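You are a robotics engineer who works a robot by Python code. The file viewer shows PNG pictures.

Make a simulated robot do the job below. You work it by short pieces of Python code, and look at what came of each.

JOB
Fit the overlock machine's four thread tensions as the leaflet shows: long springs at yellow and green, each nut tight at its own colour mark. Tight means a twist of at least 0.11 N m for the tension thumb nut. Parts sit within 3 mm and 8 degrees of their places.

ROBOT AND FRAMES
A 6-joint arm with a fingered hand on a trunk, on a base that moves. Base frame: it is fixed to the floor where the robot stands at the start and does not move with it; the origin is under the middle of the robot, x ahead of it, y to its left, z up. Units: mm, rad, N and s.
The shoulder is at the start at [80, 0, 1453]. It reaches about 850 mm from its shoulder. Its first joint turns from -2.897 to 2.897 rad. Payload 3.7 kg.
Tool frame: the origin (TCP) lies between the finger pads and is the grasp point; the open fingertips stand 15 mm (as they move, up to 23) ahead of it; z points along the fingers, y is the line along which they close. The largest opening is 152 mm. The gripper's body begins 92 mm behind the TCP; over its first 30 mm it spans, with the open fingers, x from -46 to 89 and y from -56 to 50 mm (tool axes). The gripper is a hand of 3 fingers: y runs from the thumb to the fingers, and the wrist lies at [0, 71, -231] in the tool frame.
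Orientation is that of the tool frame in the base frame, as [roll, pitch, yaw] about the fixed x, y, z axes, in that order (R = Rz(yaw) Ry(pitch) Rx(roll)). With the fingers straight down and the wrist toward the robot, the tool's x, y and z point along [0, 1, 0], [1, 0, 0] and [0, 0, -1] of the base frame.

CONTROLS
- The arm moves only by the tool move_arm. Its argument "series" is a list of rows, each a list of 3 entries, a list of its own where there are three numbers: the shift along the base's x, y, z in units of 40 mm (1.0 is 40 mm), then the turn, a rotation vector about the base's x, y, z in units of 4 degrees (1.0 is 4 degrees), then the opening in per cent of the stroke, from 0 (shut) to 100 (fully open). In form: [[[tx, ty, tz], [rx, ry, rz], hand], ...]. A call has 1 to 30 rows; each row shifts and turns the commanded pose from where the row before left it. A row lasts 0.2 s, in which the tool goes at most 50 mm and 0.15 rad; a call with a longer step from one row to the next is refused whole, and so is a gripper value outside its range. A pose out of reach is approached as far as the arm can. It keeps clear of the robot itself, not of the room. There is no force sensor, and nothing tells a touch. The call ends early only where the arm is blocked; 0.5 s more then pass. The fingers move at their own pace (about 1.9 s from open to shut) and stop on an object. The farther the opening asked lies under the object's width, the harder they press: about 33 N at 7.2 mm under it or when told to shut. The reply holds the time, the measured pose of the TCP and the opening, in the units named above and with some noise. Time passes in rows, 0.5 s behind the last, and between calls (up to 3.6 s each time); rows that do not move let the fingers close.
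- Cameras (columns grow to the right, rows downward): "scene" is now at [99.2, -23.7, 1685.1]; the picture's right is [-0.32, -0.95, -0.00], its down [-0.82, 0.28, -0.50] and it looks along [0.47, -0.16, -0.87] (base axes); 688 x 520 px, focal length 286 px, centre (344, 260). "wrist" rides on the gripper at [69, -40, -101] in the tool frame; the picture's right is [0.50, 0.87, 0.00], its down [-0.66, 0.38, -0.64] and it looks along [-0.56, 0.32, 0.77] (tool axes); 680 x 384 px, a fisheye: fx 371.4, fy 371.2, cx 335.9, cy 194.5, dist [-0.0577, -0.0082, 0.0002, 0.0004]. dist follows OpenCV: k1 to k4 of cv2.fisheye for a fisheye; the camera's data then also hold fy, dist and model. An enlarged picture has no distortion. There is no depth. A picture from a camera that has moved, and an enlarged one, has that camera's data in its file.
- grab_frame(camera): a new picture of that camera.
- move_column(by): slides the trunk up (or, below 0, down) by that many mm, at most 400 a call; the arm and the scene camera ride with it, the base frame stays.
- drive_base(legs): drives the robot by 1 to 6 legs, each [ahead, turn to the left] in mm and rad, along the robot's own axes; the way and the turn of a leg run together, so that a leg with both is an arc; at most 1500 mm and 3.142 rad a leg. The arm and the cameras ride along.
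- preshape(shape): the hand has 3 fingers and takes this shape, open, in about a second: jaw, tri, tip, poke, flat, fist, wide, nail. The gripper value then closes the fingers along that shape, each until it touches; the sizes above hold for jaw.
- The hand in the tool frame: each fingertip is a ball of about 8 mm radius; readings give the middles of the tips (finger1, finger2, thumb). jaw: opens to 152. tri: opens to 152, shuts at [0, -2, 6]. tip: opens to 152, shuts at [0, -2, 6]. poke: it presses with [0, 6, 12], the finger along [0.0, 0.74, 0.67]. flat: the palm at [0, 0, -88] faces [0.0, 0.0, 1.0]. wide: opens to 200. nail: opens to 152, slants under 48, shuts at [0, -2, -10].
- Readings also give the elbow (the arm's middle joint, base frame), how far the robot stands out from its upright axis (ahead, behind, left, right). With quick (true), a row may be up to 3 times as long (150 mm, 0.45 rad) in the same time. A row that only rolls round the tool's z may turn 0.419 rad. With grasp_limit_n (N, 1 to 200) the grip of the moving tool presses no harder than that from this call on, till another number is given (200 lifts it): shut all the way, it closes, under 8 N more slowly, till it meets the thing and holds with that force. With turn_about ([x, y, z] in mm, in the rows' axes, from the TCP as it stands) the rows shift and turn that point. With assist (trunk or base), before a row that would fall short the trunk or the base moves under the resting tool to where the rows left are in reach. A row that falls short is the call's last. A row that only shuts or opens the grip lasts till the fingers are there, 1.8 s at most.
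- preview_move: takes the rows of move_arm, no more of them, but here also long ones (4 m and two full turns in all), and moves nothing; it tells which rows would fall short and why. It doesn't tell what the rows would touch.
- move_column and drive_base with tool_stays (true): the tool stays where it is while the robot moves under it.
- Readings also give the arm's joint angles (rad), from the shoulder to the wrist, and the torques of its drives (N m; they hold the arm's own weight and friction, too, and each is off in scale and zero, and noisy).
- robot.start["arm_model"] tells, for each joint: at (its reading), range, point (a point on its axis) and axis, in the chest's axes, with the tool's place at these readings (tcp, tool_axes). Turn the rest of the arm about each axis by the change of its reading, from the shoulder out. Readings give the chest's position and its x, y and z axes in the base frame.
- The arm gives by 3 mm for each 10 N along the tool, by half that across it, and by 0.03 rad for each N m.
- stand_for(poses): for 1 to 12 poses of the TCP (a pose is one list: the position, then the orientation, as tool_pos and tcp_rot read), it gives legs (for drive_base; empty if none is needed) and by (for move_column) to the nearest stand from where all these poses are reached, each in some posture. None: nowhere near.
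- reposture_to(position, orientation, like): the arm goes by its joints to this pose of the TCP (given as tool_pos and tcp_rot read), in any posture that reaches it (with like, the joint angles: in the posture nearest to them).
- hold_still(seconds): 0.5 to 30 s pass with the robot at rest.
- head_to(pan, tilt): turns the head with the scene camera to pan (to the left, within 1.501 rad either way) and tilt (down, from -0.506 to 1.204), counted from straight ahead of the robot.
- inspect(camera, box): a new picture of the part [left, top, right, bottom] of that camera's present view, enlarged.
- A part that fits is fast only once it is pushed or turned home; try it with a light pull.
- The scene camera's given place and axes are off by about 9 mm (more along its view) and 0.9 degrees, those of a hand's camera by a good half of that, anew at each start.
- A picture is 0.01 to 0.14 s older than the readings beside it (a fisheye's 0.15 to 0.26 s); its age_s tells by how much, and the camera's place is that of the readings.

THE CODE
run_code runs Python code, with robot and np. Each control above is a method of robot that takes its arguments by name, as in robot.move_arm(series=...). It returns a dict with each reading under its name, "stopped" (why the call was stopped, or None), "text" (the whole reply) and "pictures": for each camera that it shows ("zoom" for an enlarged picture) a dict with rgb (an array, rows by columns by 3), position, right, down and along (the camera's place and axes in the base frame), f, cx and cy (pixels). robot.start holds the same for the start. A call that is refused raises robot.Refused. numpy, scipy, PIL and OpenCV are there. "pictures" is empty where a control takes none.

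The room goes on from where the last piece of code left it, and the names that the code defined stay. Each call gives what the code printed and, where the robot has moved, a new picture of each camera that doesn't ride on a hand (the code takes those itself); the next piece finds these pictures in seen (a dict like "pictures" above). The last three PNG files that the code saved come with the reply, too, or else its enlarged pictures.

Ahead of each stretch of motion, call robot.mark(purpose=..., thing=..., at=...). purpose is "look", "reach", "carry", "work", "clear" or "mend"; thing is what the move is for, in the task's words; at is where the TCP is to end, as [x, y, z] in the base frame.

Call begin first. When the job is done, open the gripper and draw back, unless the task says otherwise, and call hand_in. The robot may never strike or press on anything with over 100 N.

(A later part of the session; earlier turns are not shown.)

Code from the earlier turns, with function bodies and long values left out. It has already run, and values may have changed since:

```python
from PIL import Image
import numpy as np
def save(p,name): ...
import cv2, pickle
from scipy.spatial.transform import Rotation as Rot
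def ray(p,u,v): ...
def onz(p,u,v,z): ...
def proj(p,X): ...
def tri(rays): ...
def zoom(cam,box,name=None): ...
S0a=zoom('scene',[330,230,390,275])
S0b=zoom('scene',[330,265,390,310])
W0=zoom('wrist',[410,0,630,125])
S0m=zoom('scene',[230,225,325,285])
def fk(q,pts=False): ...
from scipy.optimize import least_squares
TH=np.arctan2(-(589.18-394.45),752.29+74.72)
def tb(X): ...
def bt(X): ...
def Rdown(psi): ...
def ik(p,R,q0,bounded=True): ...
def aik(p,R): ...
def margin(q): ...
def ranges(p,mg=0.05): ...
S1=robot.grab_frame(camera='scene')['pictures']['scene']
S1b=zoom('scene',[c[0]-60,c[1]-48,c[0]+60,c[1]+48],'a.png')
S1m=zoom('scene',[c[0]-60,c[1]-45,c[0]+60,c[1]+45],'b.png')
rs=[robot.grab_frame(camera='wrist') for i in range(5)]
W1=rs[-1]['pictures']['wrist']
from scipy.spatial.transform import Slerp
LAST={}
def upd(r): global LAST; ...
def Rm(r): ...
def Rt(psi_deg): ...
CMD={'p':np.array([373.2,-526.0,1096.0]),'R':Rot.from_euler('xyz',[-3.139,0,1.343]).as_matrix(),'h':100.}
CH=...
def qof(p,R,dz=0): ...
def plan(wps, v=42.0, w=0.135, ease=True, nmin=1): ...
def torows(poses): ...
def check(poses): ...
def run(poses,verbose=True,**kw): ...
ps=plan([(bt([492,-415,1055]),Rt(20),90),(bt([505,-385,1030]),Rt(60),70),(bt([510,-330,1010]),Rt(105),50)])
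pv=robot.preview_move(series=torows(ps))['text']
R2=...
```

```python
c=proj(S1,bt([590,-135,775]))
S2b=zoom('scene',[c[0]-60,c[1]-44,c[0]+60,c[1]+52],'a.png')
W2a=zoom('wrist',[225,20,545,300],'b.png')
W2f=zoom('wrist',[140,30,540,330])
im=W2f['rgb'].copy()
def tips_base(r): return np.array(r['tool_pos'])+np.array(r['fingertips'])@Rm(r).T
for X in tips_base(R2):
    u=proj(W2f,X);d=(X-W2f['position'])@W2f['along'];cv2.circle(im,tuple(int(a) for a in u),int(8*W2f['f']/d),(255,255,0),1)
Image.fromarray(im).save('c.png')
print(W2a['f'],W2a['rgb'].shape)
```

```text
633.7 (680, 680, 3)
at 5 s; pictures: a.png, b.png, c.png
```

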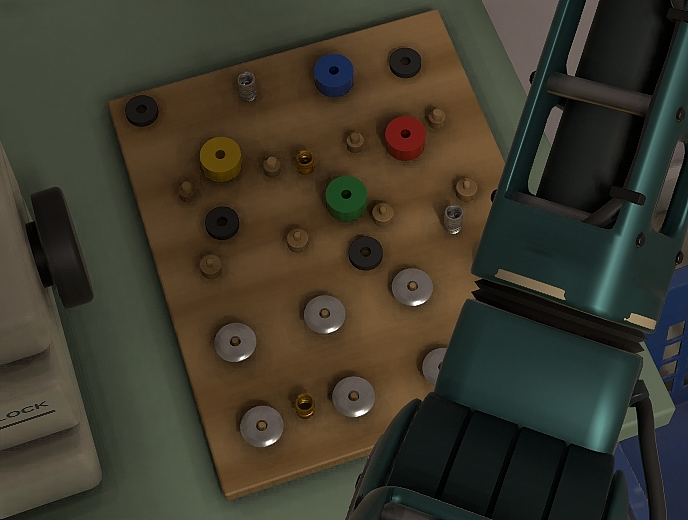

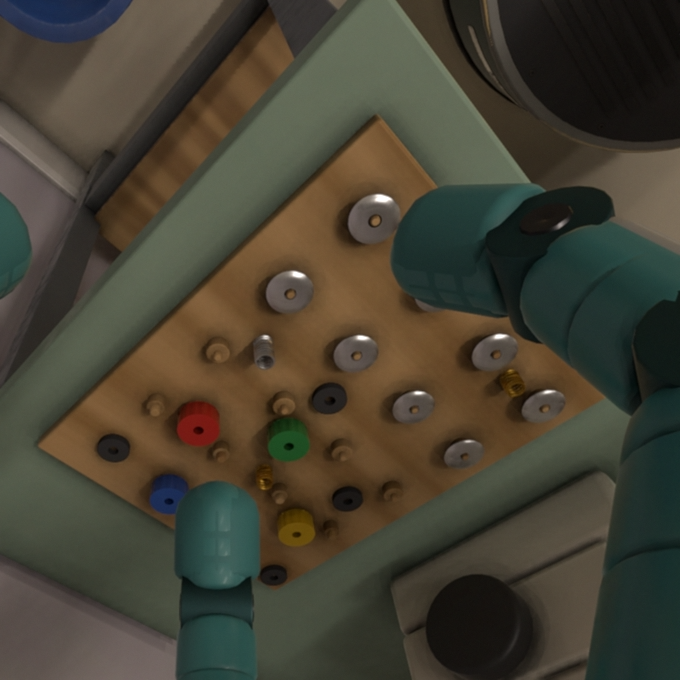

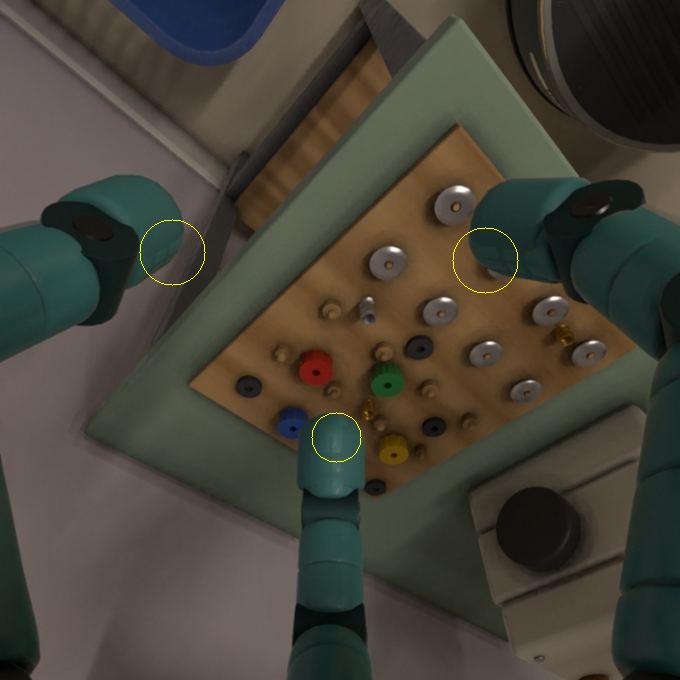

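```python
# hand-picked features
OBS=[]  # (picture,kind,viewid,name,u,v)
def add(p,kind,vid,d):
    for k,(u,v) in d.items(): OBS.append((p,kind,vid,k,u,v))
add(W0,'w','W0',dict(ny=(447,199),ng=(266,233),nr=(205,353),wFL=(549,220),wML=(427,104),wFR=(211,442),wM=(220,172),cFL=(591,210),cFR=(187,512),d22=(269,24),d23=(155,149),d24=(61,252),d13=(89,39)))
add(W2a,'w','W2',dict(ny=(296,535),ng=(289,446),nr=(199,430),nb=(169,501),wFL=(273,575),wML=(347,499),wFR=(113,448),wM=(329,399),cFR=(38,443),cNR=(378,114),d24=(291,294),d23=(357,355),d22=(414,408),d21=(464,456),d14=(375,221),d12=(496,355),d11=(545,408)))
add(S2b,'s','S2',dict(ny=(220,154),ng=(346,194),nr=(405,134),nb=(334,70),wFL=(141,109),wML=(222,221),wFR=(405,61),wM=(365,251),cFL=(108,101),cFR=(437,10),cNL=(225,495),d21=(235,341),d22=(324,313),d23=(412,286),d11=(261,425),d12=(353,396)))
add(S0a,'s','S0',dict(ny=(231,215),ng=(468,343),nb=(492,96),wFL=(92,100),wML=(208,349),wFR=(641,107),cFL=(29,72)))
add(S0b,'s','S0',dict(d21=(188,182),d22=(377,165),d11=(208,355)))
def camR(p):
    M=np.stack([p['right'],p['down'],p['along']],1).astype(float);U,_,Vt=np.linalg.svd(M);return U@Vt
def corr(p,c,dv=None):
    R=camR(p);q=dict(p);pos=np.array(p['position'],float)+R@c[:3];R=R@Rot.from_rotvec(c[3:6]/1000).as_matrix()
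    if dv is not None:
        pos=pos+dv[:3];R=Rot.from_rotvec(dv[3:6]/1000).as_matrix()@R
    q['position']=pos;q['right'],q['down'],q['along']=R.T;return q
def BA(OBS,init=None,sig_px=1.0):
    names=sorted({o[3] for o in OBS});vids=sorted({o[2] for o in OBS})
    X0=[]
    for n in names:
        rr=[ray(o[0],o[4],o[5]) for o in OBS if o[3]==n]
        X0.append(onz(*[(o[0],o[4],o[5]) for o in OBS if o[3]==n][0],780))
    loc=[camR(o[0]).T@ray(o[0],o[4],o[5])[1] for o in OBS]
    def f(x):
        cw,cs=x[:6],x[6:12];dv=x[12:12+6*len(vids)].reshape(-1,6);X=x[12+6*len(vids):].reshape(-1,3);res=[]
        for o,l in zip(OBS,loc):
            q=corr(o[0],cw if o[1]=='w' else cs,dv[vids.index(o[2])]);d=camR(q).T@(X[names.index(o[3])]-q['position'])
            res+=list((d[:2]/d[2]-l[:2]/l[2])*o[0]['f']/sig_px)
        res+=list(cw/[3,3,3,6,6,6])+list(cs/[5,5,8,10,10,10])+list((dv/[.6,.6,.6,2,2,2]).ravel())
        res+=list((X[:,2]-780)/200)
        for g in 'dwnc':
            z=[X[i,2] for i,n in enumerate(names) if n[0]==g]
            if z: res+=list((np.array(z)-np.mean(z))/0.2)
        return np.array(res)
    s=least_squares(f,np.r_[np.zeros(12+6*len(vids)),np.ravel(X0)])
    x=s.x;print('cw',x[:6],'cs',x[6:12],'rms',np.sqrt(np.mean(s.fun[:2*len(OBS)]**2)))
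    for v,d in zip(vids,x[12:12+6*len(vids)].reshape(-1,6)):print(v,d)
    return x[:6],x[6:12],dict(zip(names,x[12+6*len(vids):].reshape(-1,3)))
CW,CS,PTS=BA(OBS)
for k,v in PTS.items():print(k,tb(v))
```

```text
cw [ 0.77  0.2   3.   -7.21 -8.41 -0.7 ] cs [  4.37  -5.01  -9.86  11.7    3.11 -13.98] rms 0.42938309254992146
S0 [ 0.07 -0.04  0.04 -0.03 -0.15 -0.05]
S2 [-0.06 -0.02  0.04 -0.51 -0.05  0.47]
W0 [-0.02 -0.04 -0.16 -0.68  0.77 -0.02]
W2 [ 0.02  0.09  0.07  0.52 -0.38 -0.52]
cFL [748.63 -24.14 785.57]
cFR [ 752.1  -264.62  785.55]
cNL [457.97 -28.6  785.56]
cNR [ 461.35 -271.98  785.56]
d11 [488.66 -60.56 797.77]
d12 [ 489.72 -118.7   797.75]
d13 [ 490.73 -177.08  797.75]
d14 [ 492.   -235.84  797.75]
d21 [546.16 -59.85 797.74]
d22 [ 547.12 -118.09  797.73]
d23 [ 547.99 -176.47  797.75]
d24 [ 549.12 -234.56  797.75]
nb [ 713.56 -175.82  804.94]
ng [ 619.95 -155.39  804.88]
nr [ 651.4  -206.16  804.92]
ny [673.9  -85.3  804.89]
wFL [732.21 -44.19 790.79]
wFR [ 714.47 -227.83  790.76]
wM [ 583.15 -156.51  790.75]
wML [632.54 -74.22 790.75]
at 5 s; pictures: none, as the robot has not moved
```

```python
def ortho(p,c,half,res=0.1,z=None,tableaxes=True):
    # top view: image right = table -left (right), image up = table depth
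    n=int(2*half/res);g=(np.arange(n)-(n-1)/2)*res
    A,B=np.meshgrid(g,g)
    ex=bt([0,-1,0]);ey=bt([-1,0,0])
    X=np.array(c,float)+A[...,None]*ex+B[...,None]*ey
    uv=proj(p,X.reshape(-1,3)).reshape(n,n,2).astype(np.float32)
    return cv2.remap(np.asarray(p['rgb']),uv[...,0],uv[...,1],cv2.INTER_CUBIC)
WF={}
def wframe():
    WF['p']=robot.grab_frame(camera='wrist')['pictures']['wrist'];return WF['p']
def wz(X,mm,name=None):
    # enlarged wrist picture round base point X, about +-mm
    p=corr(WF['p'],CW);u=proj(p,X);d=np.linalg.norm(X-p['position']);h=max(371*mm/d,20)
    b=[max(u[0]-h,0),max(u[1]-h,0),min(u[0]+h,680),min(u[1]+h,384)]
    return zoom('wrist',b,name)
ps=plan([(bt([497,-260,920]),Rt(112),38),(bt([492,-236,850]),Rt(115),33)])
print(len(ps),check(ps))
robot.mark(purpose='reach',thing='tension disc',at=[float(x) for x in bt([492,-236,801])])
r=run(ps);print(r['text']);R3=r
W3=wframe();save(W3,'a.png')
W3d=wz(PTS['d14'],25,'b.png')
W3f=zoom('wrist',[200,60,470,330])
im=W3f['rgb'].copy()
for X in tips_base(r):
    q=corr(W3f,CW);u=proj(q,X);d=(X-q['position'])@q['along'];cv2.circle(im,tuple(int(a) for a in u),int(8*q['f']/d),(255,255,0),1)
Image.fromarray(im).save('c.png')
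```

```text
6 [0.45, 0.47, 0.5, 0.54, 0.59, 0.62]
t 6.9 tcp(table) [ 491.14 -234.58  851.9 ] err [-0.51  1.58  1.9 ] mrad [-0.17 -2.08  0.51] w 49.5 chest [  70.4   -8.2 1453.6] stopped None
time_s: 6.9
tool_pos: [424.3, -340.9, 851.9]
tcp_rot: [-3.141, 0.002, -2.936]
gripper_width: 49.5
shape: jaw
fingertips: [[29.2, 17.0, 5.9], [-29.0, 17.0, 6.3], [0.5, -32.8, 5.9]]
joint angles: [0.525, 0.188, 0.0, 1.358, -0.456, -0.993, -2.386]
joint torques: [1.75, 8.97, 1.97, 6.77, -0.27, 0.51, 0.25]
elbow: [216.2, -94.3, 1124.4]
joints allow a turn about the tool's z of: [2.094, -0.349]
trunk travel left (down, up): [-813.0, 27.0]
robot x, y, heading: [73.6, -8.3, -0.229]
stands out: [472.0, 268.0, 304.0, 336.0]
chest position: [70.4, -8.2, 1453.6]
chest axes: [[0.9739, -0.2271, 0.0], [0.2271, 0.9739, 0.0001], [-0.0001, -0.0001, 1.0]]
head pan, tilt: [-0.328, 1.047]
at 7 s; pictures: scene, a.png, b.png, c.png
```

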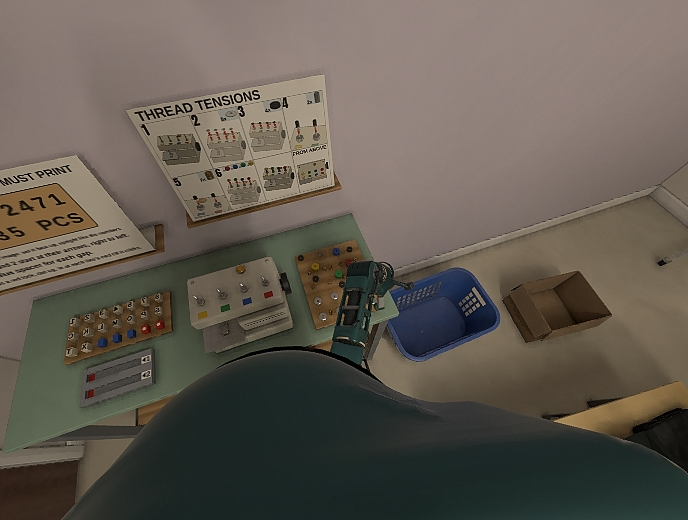

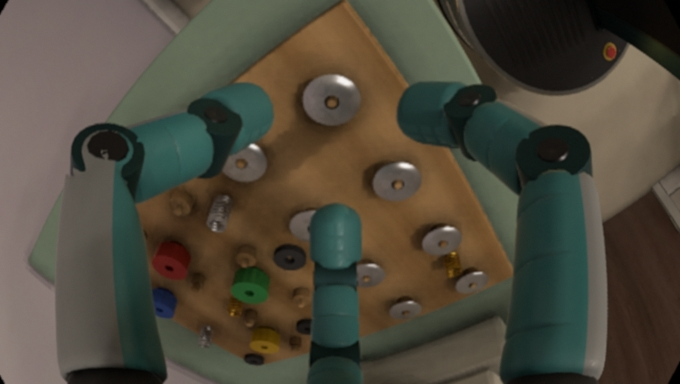

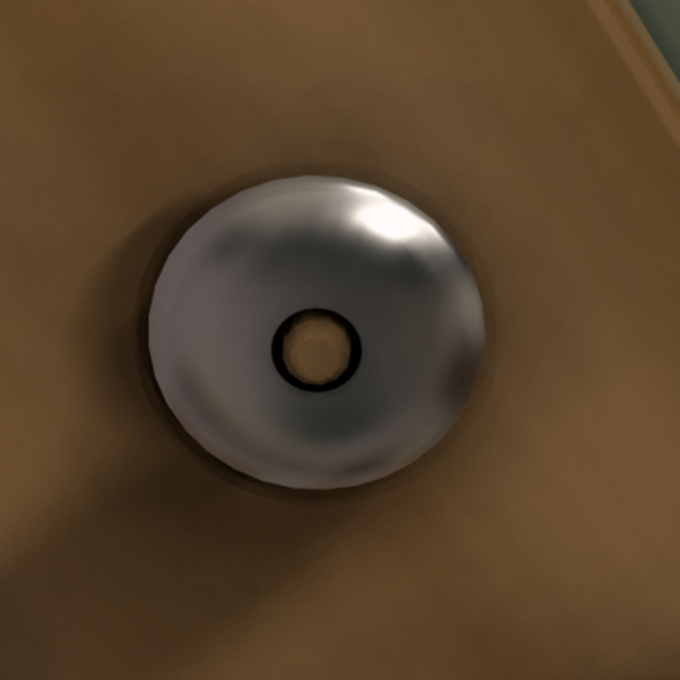

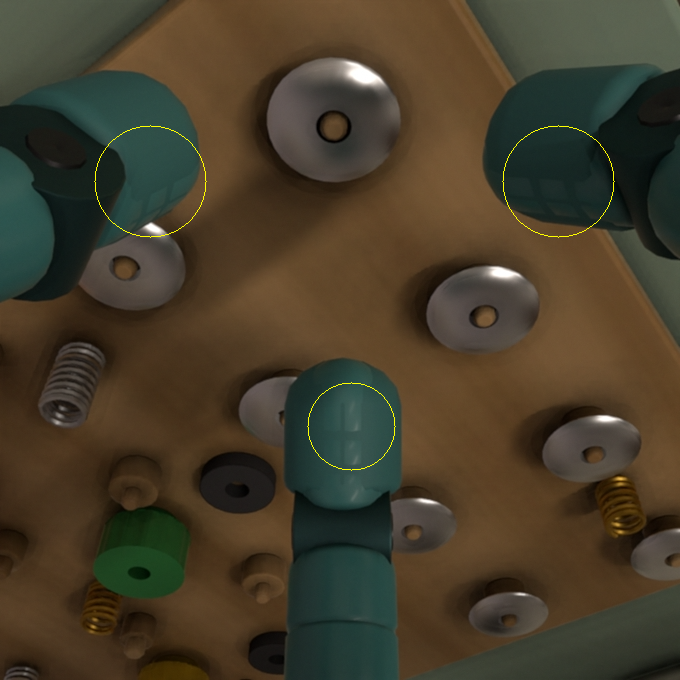

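```python
ims=[wz(PTS[k],18)['rgb'] for k in ['d11','d21','d12','ny']]
Image.fromarray(np.vstack([np.hstack(ims[:2]),np.hstack(ims[2:])])).resize((1000,1000)).save('a.png')
a=zoom('scene',[290,112,335,150]);b=zoom('scene',[205,105,250,140]);c=zoom('scene',[185,185,230,220]);d=zoom('scene',[258,160,303,195])
Image.fromarray(np.vstack([np.hstack([a['rgb'],b['rgb']]),np.hstack([c['rgb'],d['rgb']])])).save('b.png')
```

```text
at 7 s; pictures: a.png, b.png
```

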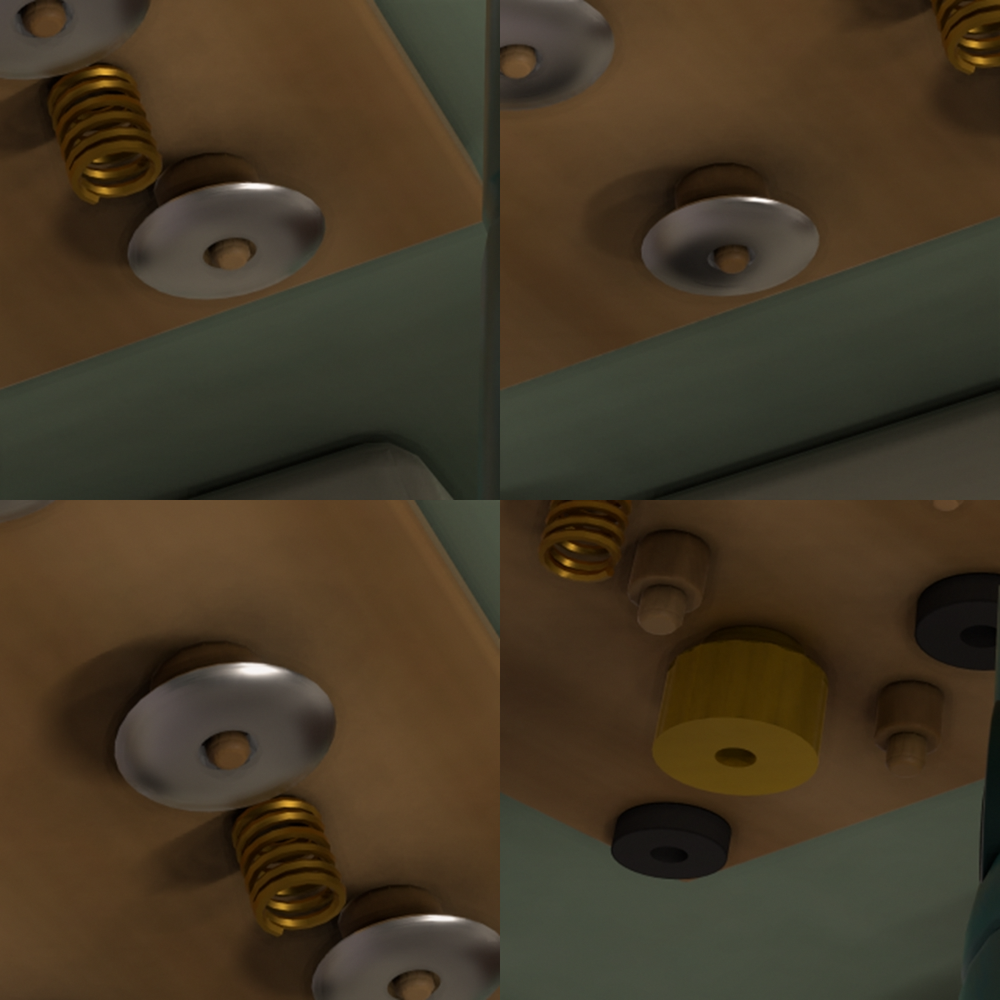

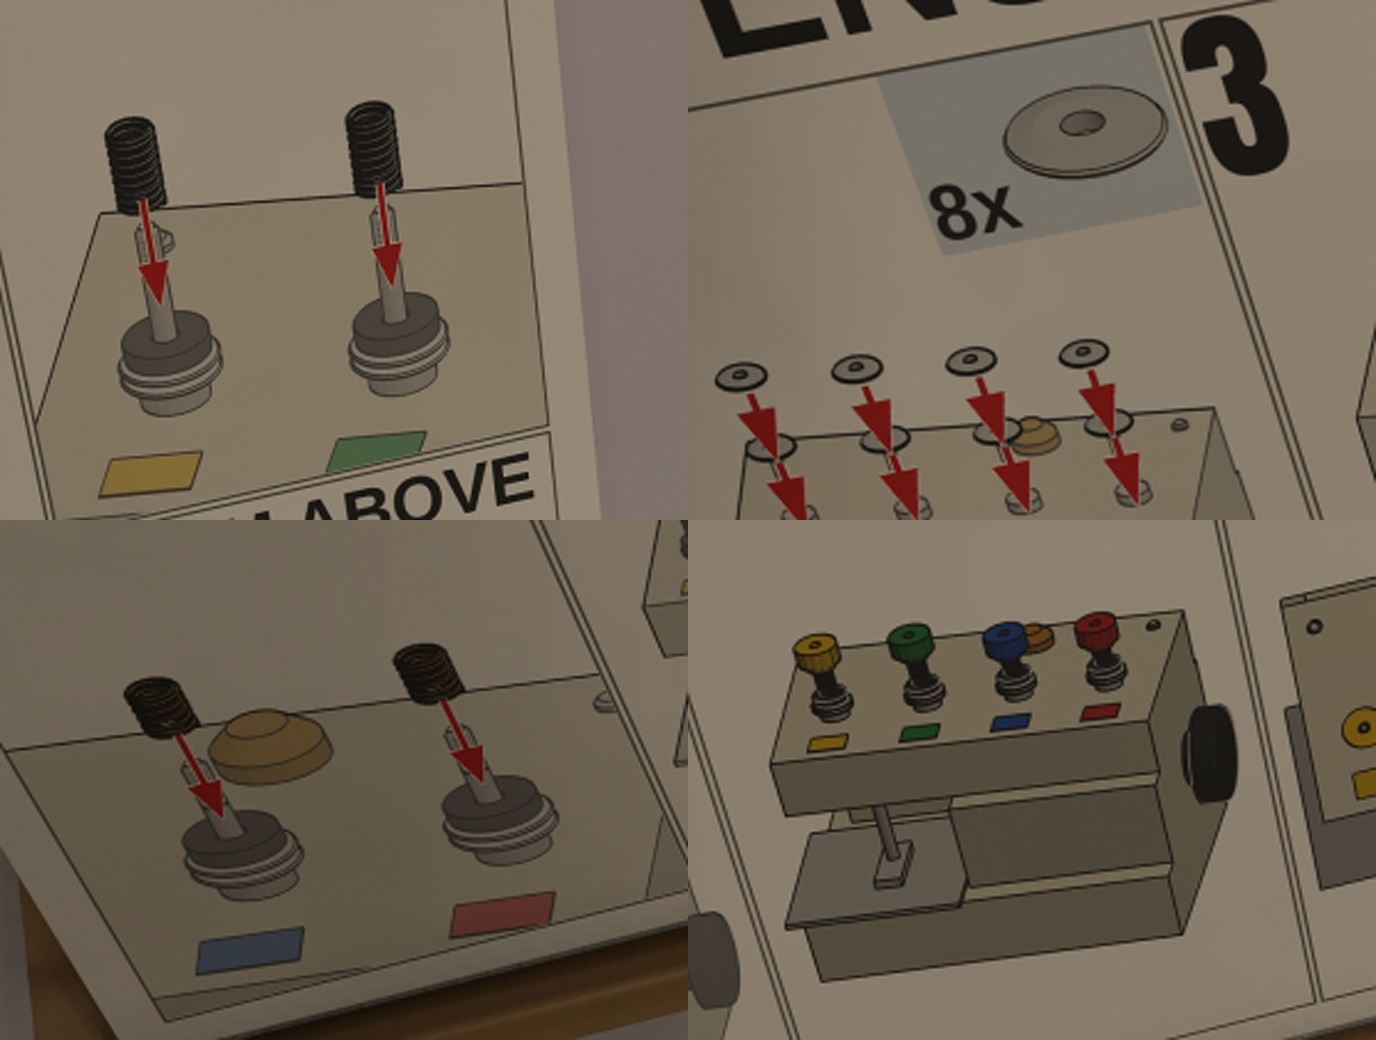

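```python
from scipy.ndimage import map_coordinates, gaussian_filter1d, gaussian_filter
def fitcircle(p,c,r,band=2.0,angs=None,fixr=False,N=np.array([0,0,1.]),iters=(1,.5,.25),feat=None,dbg=None):
    c=np.array(c,float).copy();img=np.asarray(p['rgb']).astype(float)
    img=np.log(img+12) if feat is None else feat(img)
    if img.ndim==2: img=img[...,None]
    e1=bt([1,0,0]);e1=e1-N*(e1@N);e1/=np.linalg.norm(e1);e2=np.cross(N,e1)
    a=np.radians(np.arange(0,360,3) if angs is None else np.array(angs,float))
    for k in iters:
        b=max(band*k,0.35);rr=np.arange(max(r-b,0.2),r+b,0.03)
        D=np.cos(a)[:,None]*e1+np.sin(a)[:,None]*e2
        X=c+D[:,None,:]*rr[None,:,None];uv=proj(p,X.reshape(-1,3)).reshape(len(a),len(rr),2)
        V=np.stack([map_coordinates(img[...,ch],[uv[...,1],uv[...,0]],order=1,mode='nearest') for ch in range(img.shape[2])],-1)
        G=np.linalg.norm(gaussian_filter1d(V,4,axis=1,order=1,mode='nearest'),axis=2)
        j=G.argmax(1);P=np.stack([np.cos(a),np.sin(a)],1)*rr[j][:,None]
        # ransac
        best=None;rng=np.random.default_rng(0)
        for _ in range(300):
            i=rng.choice(len(a),3,replace=False);A=np.c_[2*P[i],np.ones(3)]
            if abs(np.linalg.det(A))<1e-3*r*r: continue
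            s=np.linalg.solve(A,(P[i]**2).sum(1));R_=np.sqrt(max(s[2]+s[0]**2+s[1]**2,0))
            if abs(R_-r)>(0.15 if fixr else b):continue
            sc=np.exp(-((np.linalg.norm(P-s[:2],axis=1)-R_)/0.12)**2).sum()
            if best is None or sc>best[0]:best=(sc,s[0],s[1],R_)
        if best is None: best=(0,0,0,r)
        s=least_squares(lambda x:np.linalg.norm(P-x[:2],axis=1)-(r if fixr else x[2]),best[1:],loss='cauchy',f_scale=0.08)
        c=c+s.x[0]*e1+s.x[1]*e2
        if not fixr:r=s.x[2]
    inl=float(np.mean(np.abs(s.fun)<0.15))
    if dbg is not None:
        aa=np.radians(np.arange(0,360,10));
        for u in proj(p,c+r*(np.cos(aa)[:,None]*e1+np.sin(aa)[:,None]*e2)): cv2.circle(dbg,(int(round(u[0])),int(round(u[1]))),1,(255,0,0),-1)
        u=proj(p,c);cv2.drawMarker(dbg,(int(round(u[0])),int(round(u[1]))),(0,255,0),cv2.MARKER_CROSS,9,1)
    return c,r,inl
chroma=lambda im:np.log(im[...,0]+12)-np.log(im[...,2]+12)
def tile(ims,name,cols=3,size=440):
    ims=[cv2.resize(np.asarray(i),(size,int(size*i.shape[0]/i.shape[1])),interpolation=cv2.INTER_AREA) for i in ims]
    h=max(i.shape[0] for i in ims);ims=[np.pad(i,((0,h-i.shape[0]),(0,0),(0,0))) for i in ims]
    while len(ims)%cols: ims.append(np.zeros_like(ims[0]))
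    Image.fromarray(np.vstack([np.hstack(ims[i:i+cols]) for i in range(0,len(ims),cols)])).save(name)
ims=[];Z3={}
for k in ['d14','d13','d12','d11','d21']:
    p=wz(PTS[k],18);Z3[k]=p;q=corr(p,CW);im=p['rgb'].copy()
    c,r_,inl=fitcircle(q,PTS[k]-[0,0,3],12.5,2.5,feat=chroma,dbg=im);print(k,tb(c),r_,inl);ims.append(im)
for k in ['nr','ng','ny','wM']:
    p=wz(PTS[k],18);Z3[k]=p;q=corr(p,CW);im=p['rgb'].copy()
    c,r_,inl=fitcircle(q,PTS[k],3.2,2,dbg=im);print(k,tb(c),r_,inl);ims.append(im)
tile(ims,'a.png')
im=W1['rgb'].copy();r0=dict(tool_pos=[373.2,-526.0,1096.0],tcp_rot=[-3.139,0.0,1.343],fingertips=robot.start['fingertips'])
im=cv2.resize(im,None,fx=2,fy=2,interpolation=cv2.INTER_CUBIC)
for X in tips_base(r0):
    q=corr(W1,CW);d=X-q['position'];e1=np.cross(d,[0,0,1]);e1/=np.linalg.norm(e1);e2=np.cross(d,e1);e2/=np.linalg.norm(e2)
    for a in np.radians(np.arange(0,360,10)):
        u=proj(q,X+8*(np.cos(a)*e1+np.sin(a)*e2))*2+0.5;cv2.circle(im,(int(u[0]),int(u[1])),1,(255,255,0),-1)
Image.fromarray(im).save('b.png')
```

```text
d14 [ 493.5  -237.07  794.75] 13.380187896648753 0.9916666666666667
d13 [ 492.76 -177.3   794.75] 13.429498984755995 0.9333333333333333
d12 [ 492.   -117.42  794.75] 13.459932177591377 0.7
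d11 [491.21 -57.26 794.77] 13.563127433199705 0.43333333333333335
d21 [550.29 -55.98 794.74] 13.551502983739526 0.5666666666666667
nr [ 657.61 -207.8   804.92] 4.860551194987997 0.375
ng [ 619.39 -154.89  804.88] 1.6037165066226384 0.5166666666666667
ny [683.   -83.31 804.89] 6.230855242846373 0.30833333333333335
wM [ 582.99 -155.13  790.75] 2.3743679910898274 0.4166666666666667
at 7 s; pictures: a.png, b.png
```

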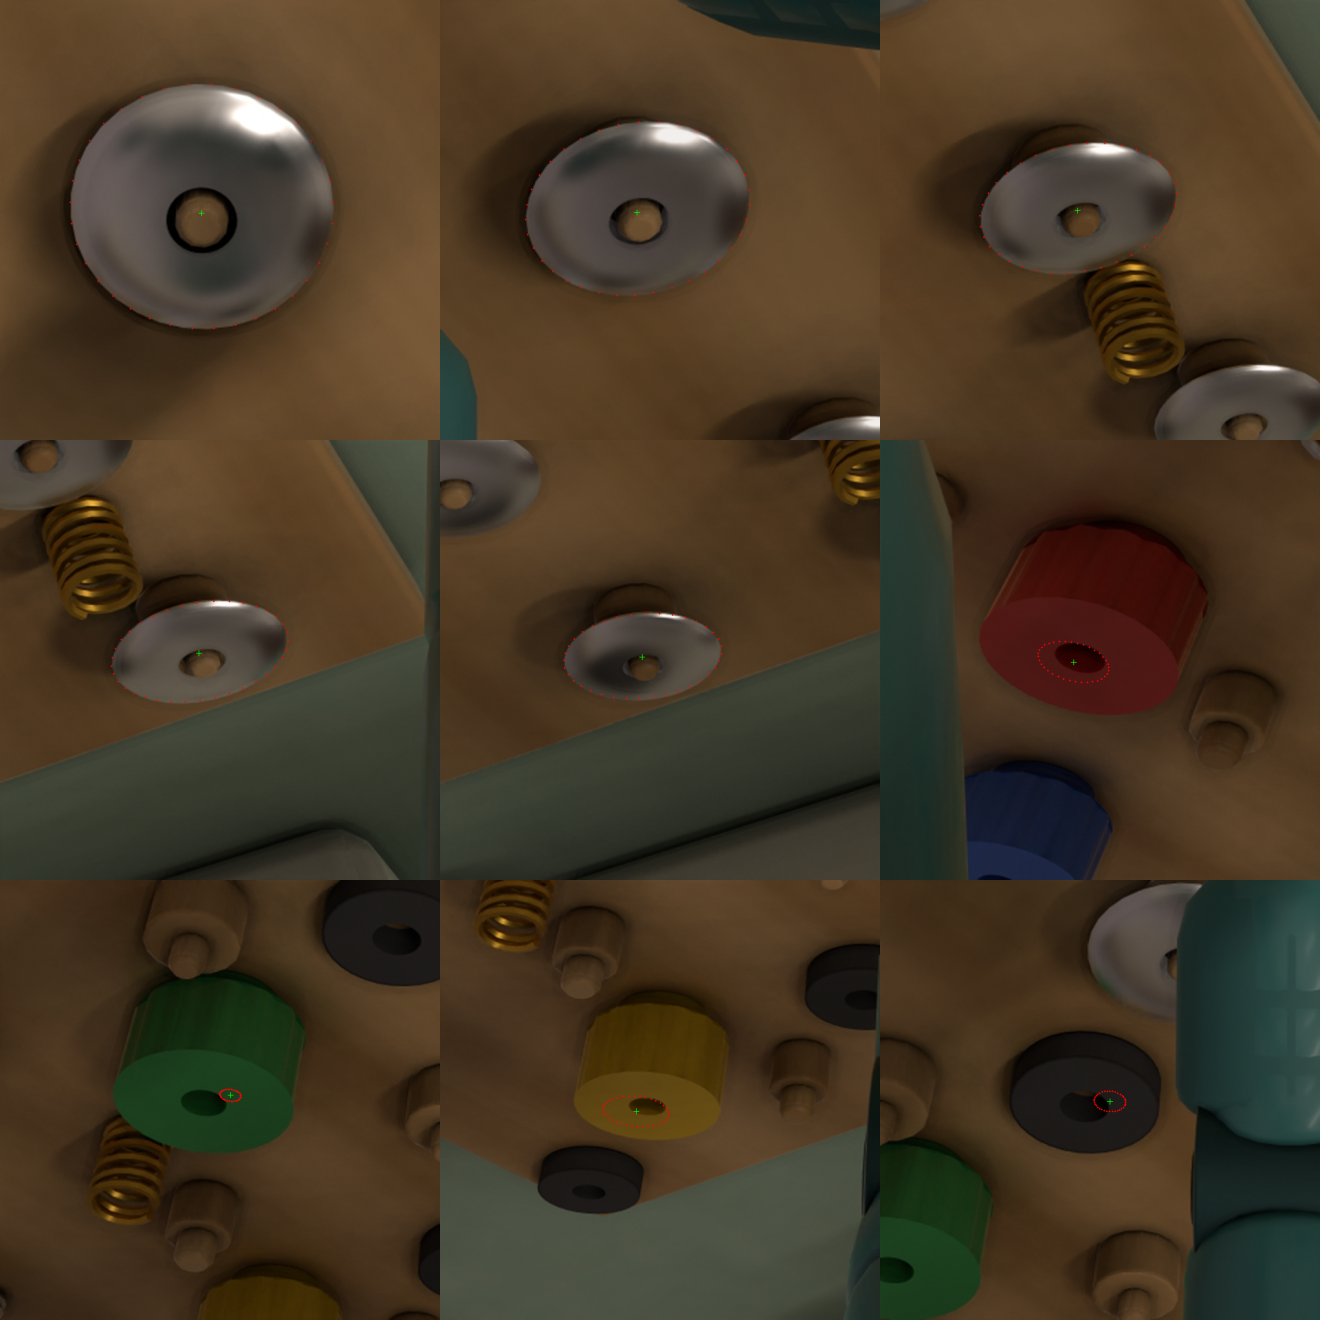

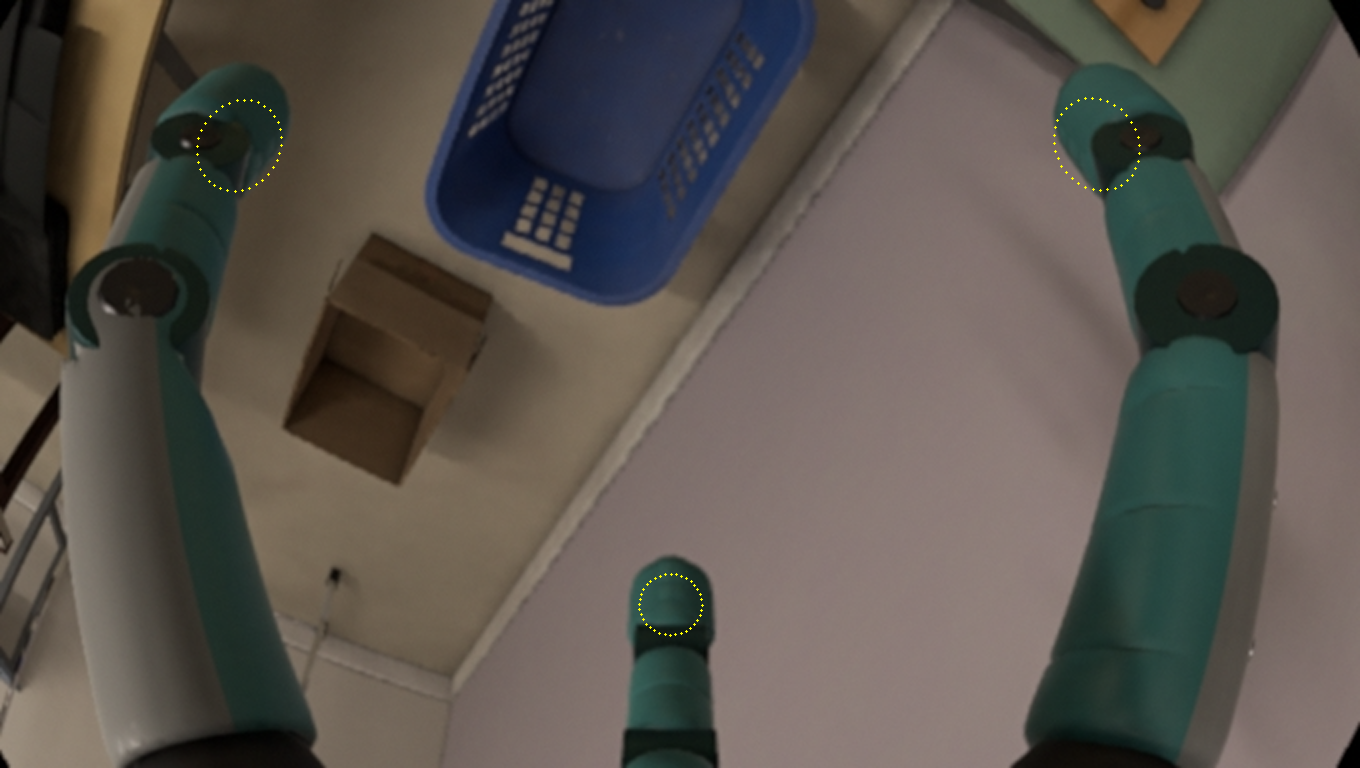

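```python
s=680/440
for k,(u,v) in dict(nr=(1081-880,658-440),ng=(204,1103-880),ny=(647-440,1106-880),wM=(1084-880,1106-880)).items(): OBS.append((Z3[k],'w','W3',k,u*s,v*s))
OBS.append((Z3['ny'],'w','W3','wFL',(589-440)*s,(1192-880)*s))
for k,(u,v) in dict(d14=(202,221),d13=(640-440,221),d12=(1081-880,221),d11=(204,665-440),d21=(644-440,668-440)).items(): OBS.append((Z3[k],'w','W3',k,u*s,v*s))
def addrim(p,kind,vid,k,c0,minin=0.4,r=13.2):
    q=corr(p,CW if kind=='w' else CS);c,r_,inl=fitcircle(q,c0,r,2.5,feat=chroma)
    u=proj(q,c);print(vid,k,tb(c),round(r_,2),round(inl,2))
    if inl>minin: OBS.append((p,kind,vid,'r'+k[1:],u[0],u[1]))
for k in ['d14','d13','d12','d11','d21']: addrim(Z3[k],'w','W3',k,PTS[k]+[0,0,-1])
for k in ['d14','d12','d11','d21','d22','d23','d24']: addrim(W2a,'w','W2',k,PTS[k]+[0,0,-1])
for k in ['d23','d24']: addrim(W0,'w','W0',k,PTS[k]+[0,0,-1])
for k in ['d12','d11','d21','d22','d23']: addrim(S2b,'s','S2',k,PTS[k]+[0,0,-1],0.3)
import inspect as _i
def BA(OBS,sig_px=1.0,groups='dwncr'):
    names=sorted({o[3] for o in OBS});vids=sorted({o[2] for o in OBS})
    X0=[PTS[n] if n in PTS else onz(*[(o[0],o[4],o[5]) for o in OBS if o[3]==n][0],795) for n in names]
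    Rs=np.array([camR(o[0]) for o in OBS]);Ps=np.array([o[0]['position'] for o in OBS],float)
    loc=np.array([camR(o[0]).T@ray(o[0],o[4],o[5])[1] for o in OBS]);F=np.array([min(o[0]['f'],1500) for o in OBS])
    iv=np.array([vids.index(o[2]) for o in OBS]);ix=np.array([names.index(o[3]) for o in OBS]);isw=np.array([o[1]=='w' for o in OBS])
    def f(x):
        cw,cs=x[:6],x[6:12];dv=x[12:12+6*len(vids)].reshape(-1,6);X=x[12+6*len(vids):].reshape(-1,3)
        c=np.where(isw[:,None],cw,cs);pos=Ps+np.einsum('nij,nj->ni',Rs,c[:,:3])+dv[iv,:3]
        R=Rot.from_rotvec(dv[iv,3:]/1000).as_matrix()@Rs@Rot.from_rotvec(c[:,3:]/1000).as_matrix()
        d=np.einsum('nji,nj->ni',R,X[ix]-pos)
        res=list(((d[:,:2]/d[:,2:]-loc[:,:2]/loc[:,2:])*F[:,None]/sig_px).ravel())
        res+=list(cw/[3,3,3,6,6,6])+list(cs/[5,5,8,10,10,10])+list((dv/[.5,.5,.5,1.5,1.5,1.5]).ravel())
        res+=list((X[:,2]-np.array(X0)[:,2])/200)
        for g in groups:
            z=[X[i,2] for i,n in enumerate(names) if n[0]==g]
            if z: res+=list((np.array(z)-np.mean(z))/0.15)
        return np.array(res)
    s=least_squares(f,np.r_[np.zeros(12+6*len(vids)),np.ravel(X0)],loss='soft_l1',f_scale=2)
    x=s.x;C=np.linalg.inv(s.jac.T@s.jac);sd=np.sqrt(np.diag(C))
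    print('cw',x[:6],'+-',sd[:6],'cs',x[6:12],'rms',np.sqrt(np.mean(s.fun[:2*len(OBS)]**2)))
    DV=dict(zip(vids,x[12:12+6*len(vids)].reshape(-1,6)))
    for v,d in DV.items():print(v,d)
    return x[:6],x[6:12],dict(zip(names,x[12+6*len(vids):].reshape(-1,3))),DV
CW,CS,PTS,DV=BA(OBS)
for k,v in PTS.items():print(k,tb(v))
RCT=Rm(R3).T@camR(W3);PCT=Rm(R3).T@(W3['position']-np.array(R3['tool_pos']));print(PCT,RCT@CW[:3])
```

```text
W3 d14 [ 492.9  -237.85  796.75] 13.21 0.99
W3 d13 [ 492.18 -178.85  796.75] 13.25 0.93
W3 d12 [ 491.42 -119.74  796.75] 13.29 0.68
W3 d11 [490.64 -60.33 796.77] 13.4 0.42
W3 d21 [549.02 -58.85 796.74] 13.52 0.59
W2 d14 [ 491.98 -237.2   796.75] 13.3 0.7
W2 d12 [ 489.62 -120.8   796.75] 13.33 0.59
W2 d11 [488.42 -62.53 796.77] 13.44 0.55
W2 d21 [545.58 -61.24 796.74] 13.53 0.47
W2 d22 [ 546.87 -119.56  796.73] 13.33 0.53
W2 d23 [ 548.11 -177.76  796.75] 13.36 0.54
W2 d24 [ 549.37 -236.07  796.75] 13.33 0.53
W0 d23 [ 548.3  -176.14  796.75] 13.26 0.66
W0 d24 [ 549.09 -234.48  796.75] 13.36 0.64
S2 d12 [ 489.56 -118.54  796.75] 13.12 0.84
S2 d11 [488.62 -60.16 796.77] 13.12 0.78
S2 d21 [545.94 -59.27 796.74] 13.13 0.8
S2 d22 [ 546.94 -117.69  796.73] 13.15 0.76
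S2 d23 [ 547.87 -176.14  796.75] 13.1 0.82
cw [ 1.6   2.82  4.54 -3.01 -8.74 -2.38] +- [0.86 2.36 2.79 2.   3.65 4.16] cs [  4.91  -5.76  -1.53  12.43   4.77 -14.18] rms 0.43050005531956603
S0 [ 0.04 -0.07 -0.   -0.38 -0.06 -0.39]
S2 [-0.01  0.02  0.03  0.07 -0.11  0.57]
W0 [ 0.   -0.06 -0.32 -0.64  0.75  0.48]
W2 [-0.07 -0.21  0.42  0.93 -1.21 -1.92]
W3 [ 0.04  0.33 -0.11 -0.71  1.43  1.02]
cFL [745.69 -27.32 789.99]
cFR [ 749.38 -264.97  789.98]
cNL [458.94 -31.64 789.99]
cNR [ 462.41 -272.    789.99]
d11 [489.63 -63.08 801.48]
d12 [ 490.63 -120.97  801.45]
d13 [ 491.42 -178.73  801.46]
d14 [ 492.48 -236.34  801.47]
d21 [546.49 -62.38 801.5 ]
d22 [ 547.15 -120.06  801.47]
d23 [ 548.11 -177.85  801.48]
d24 [ 549.29 -235.28  801.49]
nb [ 711.86 -177.18  808.49]
ng [ 619.27 -156.99  808.46]
nr [ 650.44 -207.31  808.48]
ny [672.45 -87.66 808.44]
r11 [489.75 -63.4  799.51]
r12 [ 490.72 -121.1   799.52]
r13 [ 491.65 -178.68  799.52]
r14 [ 492.59 -236.37  799.52]
r21 [546.55 -62.24 799.54]
r22 [ 547.57 -120.19  799.52]
r23 [ 548.53 -177.85  799.53]
r24 [ 549.6  -235.67  799.53]
wFL [729.97 -47.05 795.4 ]
wFR [ 711.88 -228.66  795.35]
wM [ 582.62 -158.33  795.34]
wML [631.39 -76.89 795.34]
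[  67.48  -39.98 -100.11] [-3.61  3.92  1.66]
at 7 s; pictures: none, as the robot has not moved
```

```python
PC0=np.array([68.5,-39.5,-100.6])
def tool_of(p):
    # tool pose that belongs to an (uncorrected) wrist picture
    R=camR(p)@RCT.T;return np.array(p['position'])-R@PC0,R
print(RCT)
pt,Rt_=tool_of(W3);print(pt-R3['tool_pos'],Rot.from_matrix(Rt_@Rm(R3).T).as_rotvec()*1000)
ims=[]
for X in pt+np.array(R3['fingertips'])@Rt_.T:
    p=wz(X,20);q=corr(p,CW);im=(255*(p['rgb']/255.)**0.7).astype(np.uint8).copy()
    d=X-q['position'];e1=np.cross(d,[0,0,1]);e1/=np.linalg.norm(e1);e2=np.cross(d,e1);e2/=np.linalg.norm(e2)
    for a in np.radians(np.arange(0,360,5)):
        u=proj(q,X+8*(np.cos(a)*e1+np.sin(a)*e2));cv2.circle(im,(int(u[0]),int(u[1])),1,(255,255,0),-1)
    ims.append(im)
tile(ims,'a.png',3,460)
```

```text
[[ 0.5  -0.66 -0.56]
 [ 0.87  0.38  0.32]
 [-0.   -0.64  0.77]]
[ 1.1  -0.27 -0.49] [-0. -0. -0.]
at 7 s; pictures: a.png
```

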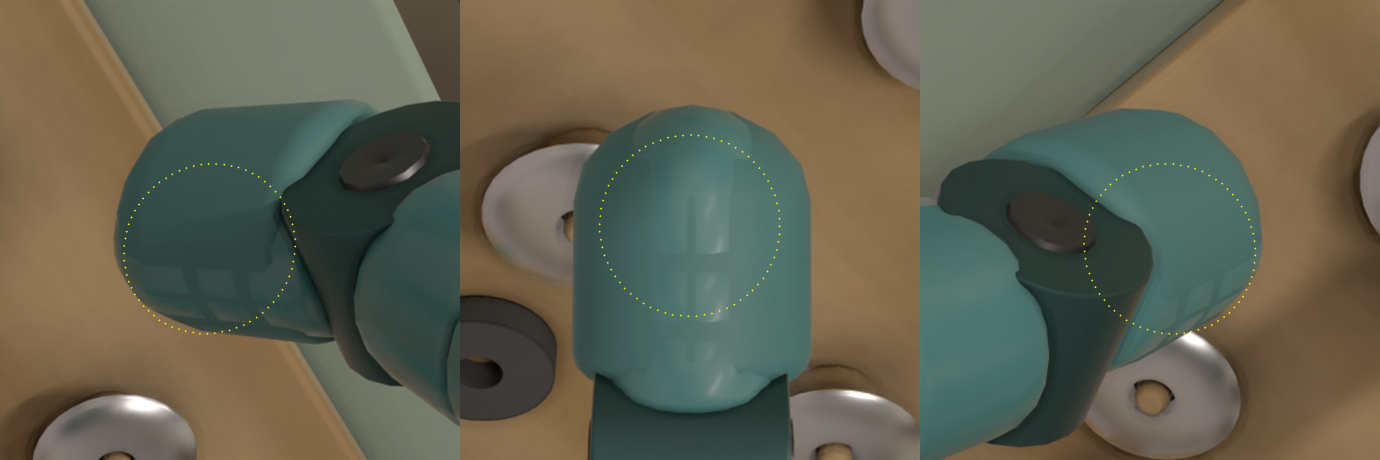

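```python
OFF=np.array([0.2,1.4,1.3])
def to(X,psi,h): return (np.array(X,float)-OFF,Rt(psi),h)
tgt=PTS['r14'].copy();tgt[2]=806
ps=plan([to(tgt+[0,0,15],115,27),to(tgt,115,27)],v=18)
print(len(ps))
r=run(ps);R4=r;print(r['fingertips'])
W4=wframe();save(W4,'a.png');pt,Rt_=tool_of(W4);print('cam-derived',tb(pt),pt-CMD['p'])
p=wz(PTS['r14'],32);W4d=p;im=p['rgb'].copy();q=corr(p,CW)
c,r_,inl=fitcircle(q,PTS['r14'],13.2,2.5,feat=chroma,dbg=im);print(tb(c),r_,inl,'in tool',Rt_.T@(c-pt))
Image.fromarray(im).save('b.png')
```

```text
4
t 8.1 tcp(table) [ 492.16 -236.29  807.7 ] err [-0.21  1.58  3.  ] mrad [-0.17 -2.08  0.51] w 41.0 chest [  70.    -7.8 1452.5] stopped None
[[23.5, 14.0, 5.9], [-23.9, 14.5, 6.3], [0.0, -28.1, 5.5]]
cam-derived [ 494.03 -236.96  808.08] [1.46 0.5  3.38]
[ 493.85 -237.22  799.52] 12.98592462436294 1.0 in tool [ 0.29 -0.14  8.57]
at 8 s; pictures: scene, a.png, b.png
```

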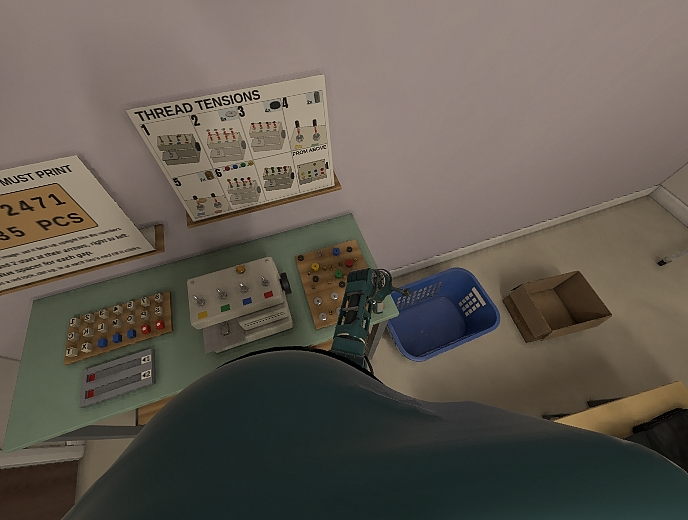

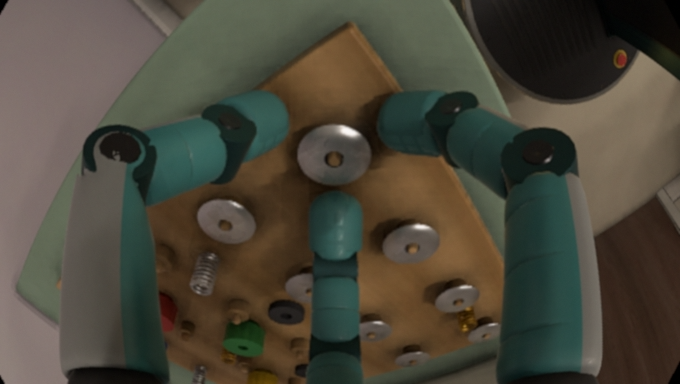

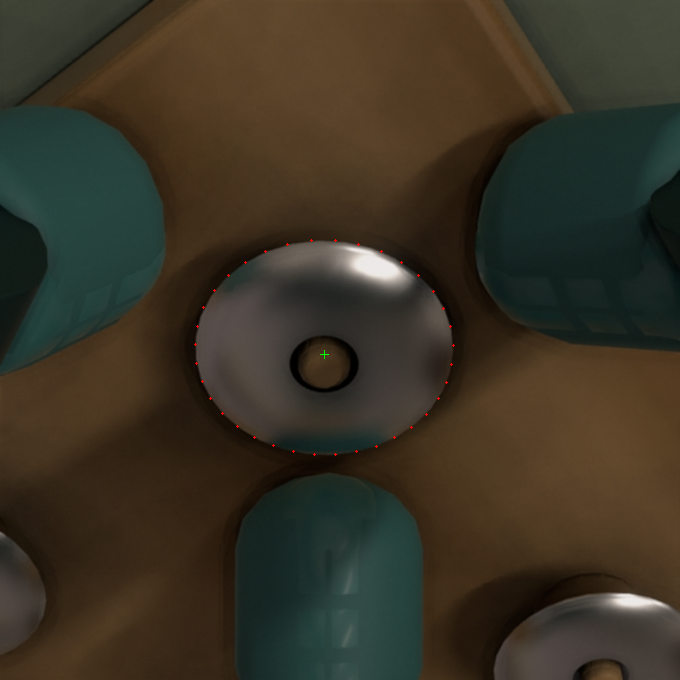

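```python
print(R3['joint torques'],R4['joint torques'],R4['joint angles'])
def fkb(r):
    p,R=fk(np.array(r['joint angles']));Rc=np.array(r['chest axes']).T
    return np.array(r['chest position'])+Rc@p
for r in (robot.start,R2,R3,R4): print(np.array(r['tool_pos'])-fkb(r),r['chest position'],r['trunk travel left (down, up)'])
def jac(q):
    p0,R0_=fk(q);J=[]
    for i in range(7):
        d=np.array(q,float).copy();d[i]+=1e-5;p,R=fk(d);J.append(np.r_[(p-p0)/1e-2,Rot.from_matrix(R@R0_.T).as_rotvec()/1e-5])
    return np.array(J).T
print(jac(R4['joint angles']))
```

```text
[1.75, 8.97, 1.97, 6.77, -0.27, 0.51, 0.25] [1.64, 8.98, 1.93, 5.51, -0.44, 0.54, 0.35] [0.527, 0.234, 0.0, 1.119, -0.525, -0.822, -2.272]
[ 0.09 -0.35  1.25] [0.7, 0.1, 1451.7] [-813.0, 27.0]
[-1.5   0.55 -1.99] [70.4, -8.4, 1453.6] [-813.0, 27.0]
[-0.62  0.37 -1.04] [70.4, -8.2, 1453.6] [-813.0, 27.0]
[-0.94 -0.06  0.17] [70.0, -7.8, 1452.5] [-813.0, 27.0]
[[-0.25  0.56  0.    0.28  0.1   0.22  0.09]
 [-0.34 -0.32  0.   -0.16  0.19 -0.06  0.04]
 [ 0.    0.42  0.    0.31 -0.04  0.05  0.  ]
 [ 0.   -0.5   0.   -0.5   0.84 -0.34  0.27]
 [-0.   -0.86 -0.   -0.86 -0.49 -0.8  -0.58]
 [-1.    0.    0.    0.   -0.22  0.49 -0.77]]
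at 8 s; pictures: none, as the robot has not moved
```

```python
robot.mark(purpose='reach',thing='tension disc',at=[float(x) for x in tgt])
r=run([(CMD['p']+[0,0,0.8],CMD['R'],27),(CMD['p']+[0,0,0.8],CMD['R'],0)],grasp_limit_n=10);R5=r;print(r['fingertips'],r['joint torques'])
W5=wframe();pt,Rt_=tool_of(W5);print('cam-derived',tb(pt),pt-CMD['p'])
p=wz(PTS['r14'],25);im=p['rgb'].copy();q=corr(p,CW)
c,r_,inl=fitcircle(q,PTS['r14'],13.,2.5,dbg=im);print(tb(c),r_,inl,'in tool',Rt_.T@(c-pt))
Image.fromarray(im).save('b.png')
```

```text
t 9.0 tcp(table) [ 491.19 -236.11  809.6 ] err [-1.11  1.98  4.1 ] mrad [ 2.54  0.53 -1.49] w 26.4 chest [  69.1   -7.3 1453.2] stopped None
[[20.9, 11.8, 7.3], [-19.2, 11.2, 5.8], [-0.4, -20.8, 5.7]] [0.68, 9.74, 1.92, 6.11, 0.01, 0.87, 0.53]
cam-derived [ 489.66 -236.77  807.64] [-2.75  1.69  2.14]
[ 489.93 -237.24  799.52] 12.877563504548885 1.0 in tool [-0.06 -0.55  8.12]
at 9 s; pictures: scene, b.png
```

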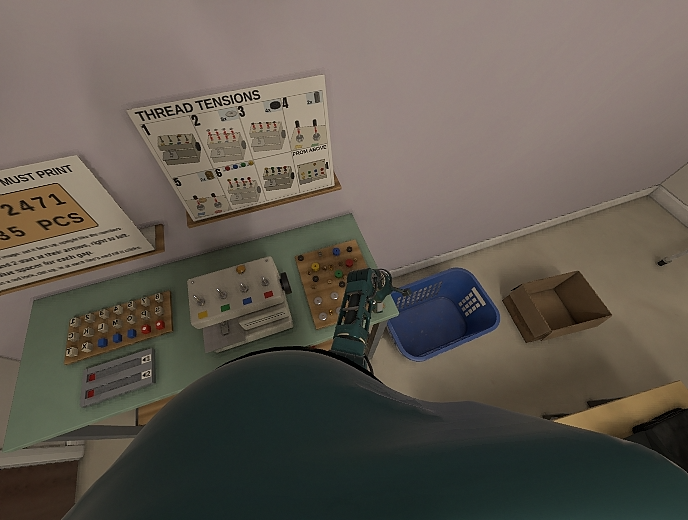

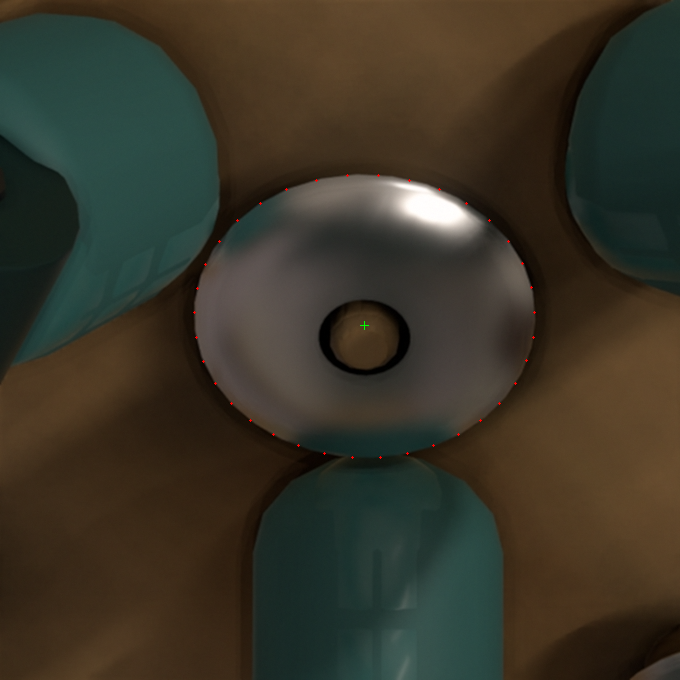

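```python
W5=wframe();pt,Rt_=tool_of(W5);print('cam-derived',tb(pt),pt-CMD['p'])
p=wz(PTS['r14'],25);im=p['rgb'].copy();q=corr(p,CW)
c,r_,inl=fitcircle(q,PTS['r14'],13.,2.5,dbg=im);print(tb(c),r_,inl,'in tool',Rt_.T@(c-pt))
Image.fromarray(im).save('b.png')
print(R5['text'])
```

```text
cam-derived [ 489.66 -236.77  807.64] [-2.75  1.69  2.14]
[ 489.92 -237.24  799.52] 12.876856832145636 0.9916666666666667 in tool [-0.06 -0.55  8.12]
time_s: 9.0
tool_pos: [424.0, -342.4, 809.6]
tcp_rot: [3.139, 0.0, -2.938]
gripper_width: 26.4
shape: jaw
fingertips: [[20.9, 11.8, 7.3], [-19.2, 11.2, 5.8], [-0.4, -20.8, 5.7]]
joint angles: [0.527, 0.232, 0.0, 1.124, -0.524, -0.829, -2.278]
joint torques: [0.68, 9.74, 1.92, 6.11, 0.01, 0.87, 0.53]
elbow: [230.9, -102.1, 1127.7]
joints allow a turn about the tool's z of: [1.222, -0.349]
trunk travel left (down, up): [-813.0, 27.0]
robot x, y, heading: [73.5, -8.3, -0.229]
stands out: [472.0, 268.0, 304.0, 338.0]
chest position: [69.1, -7.3, 1453.2]
chest axes: [[0.9739, -0.2271, 0.0007], [0.2271, 0.9739, -0.0003], [-0.0006, 0.0004, 1.0]]
head pan, tilt: [-0.326, 1.047]
at 9 s; pictures: b.png
```

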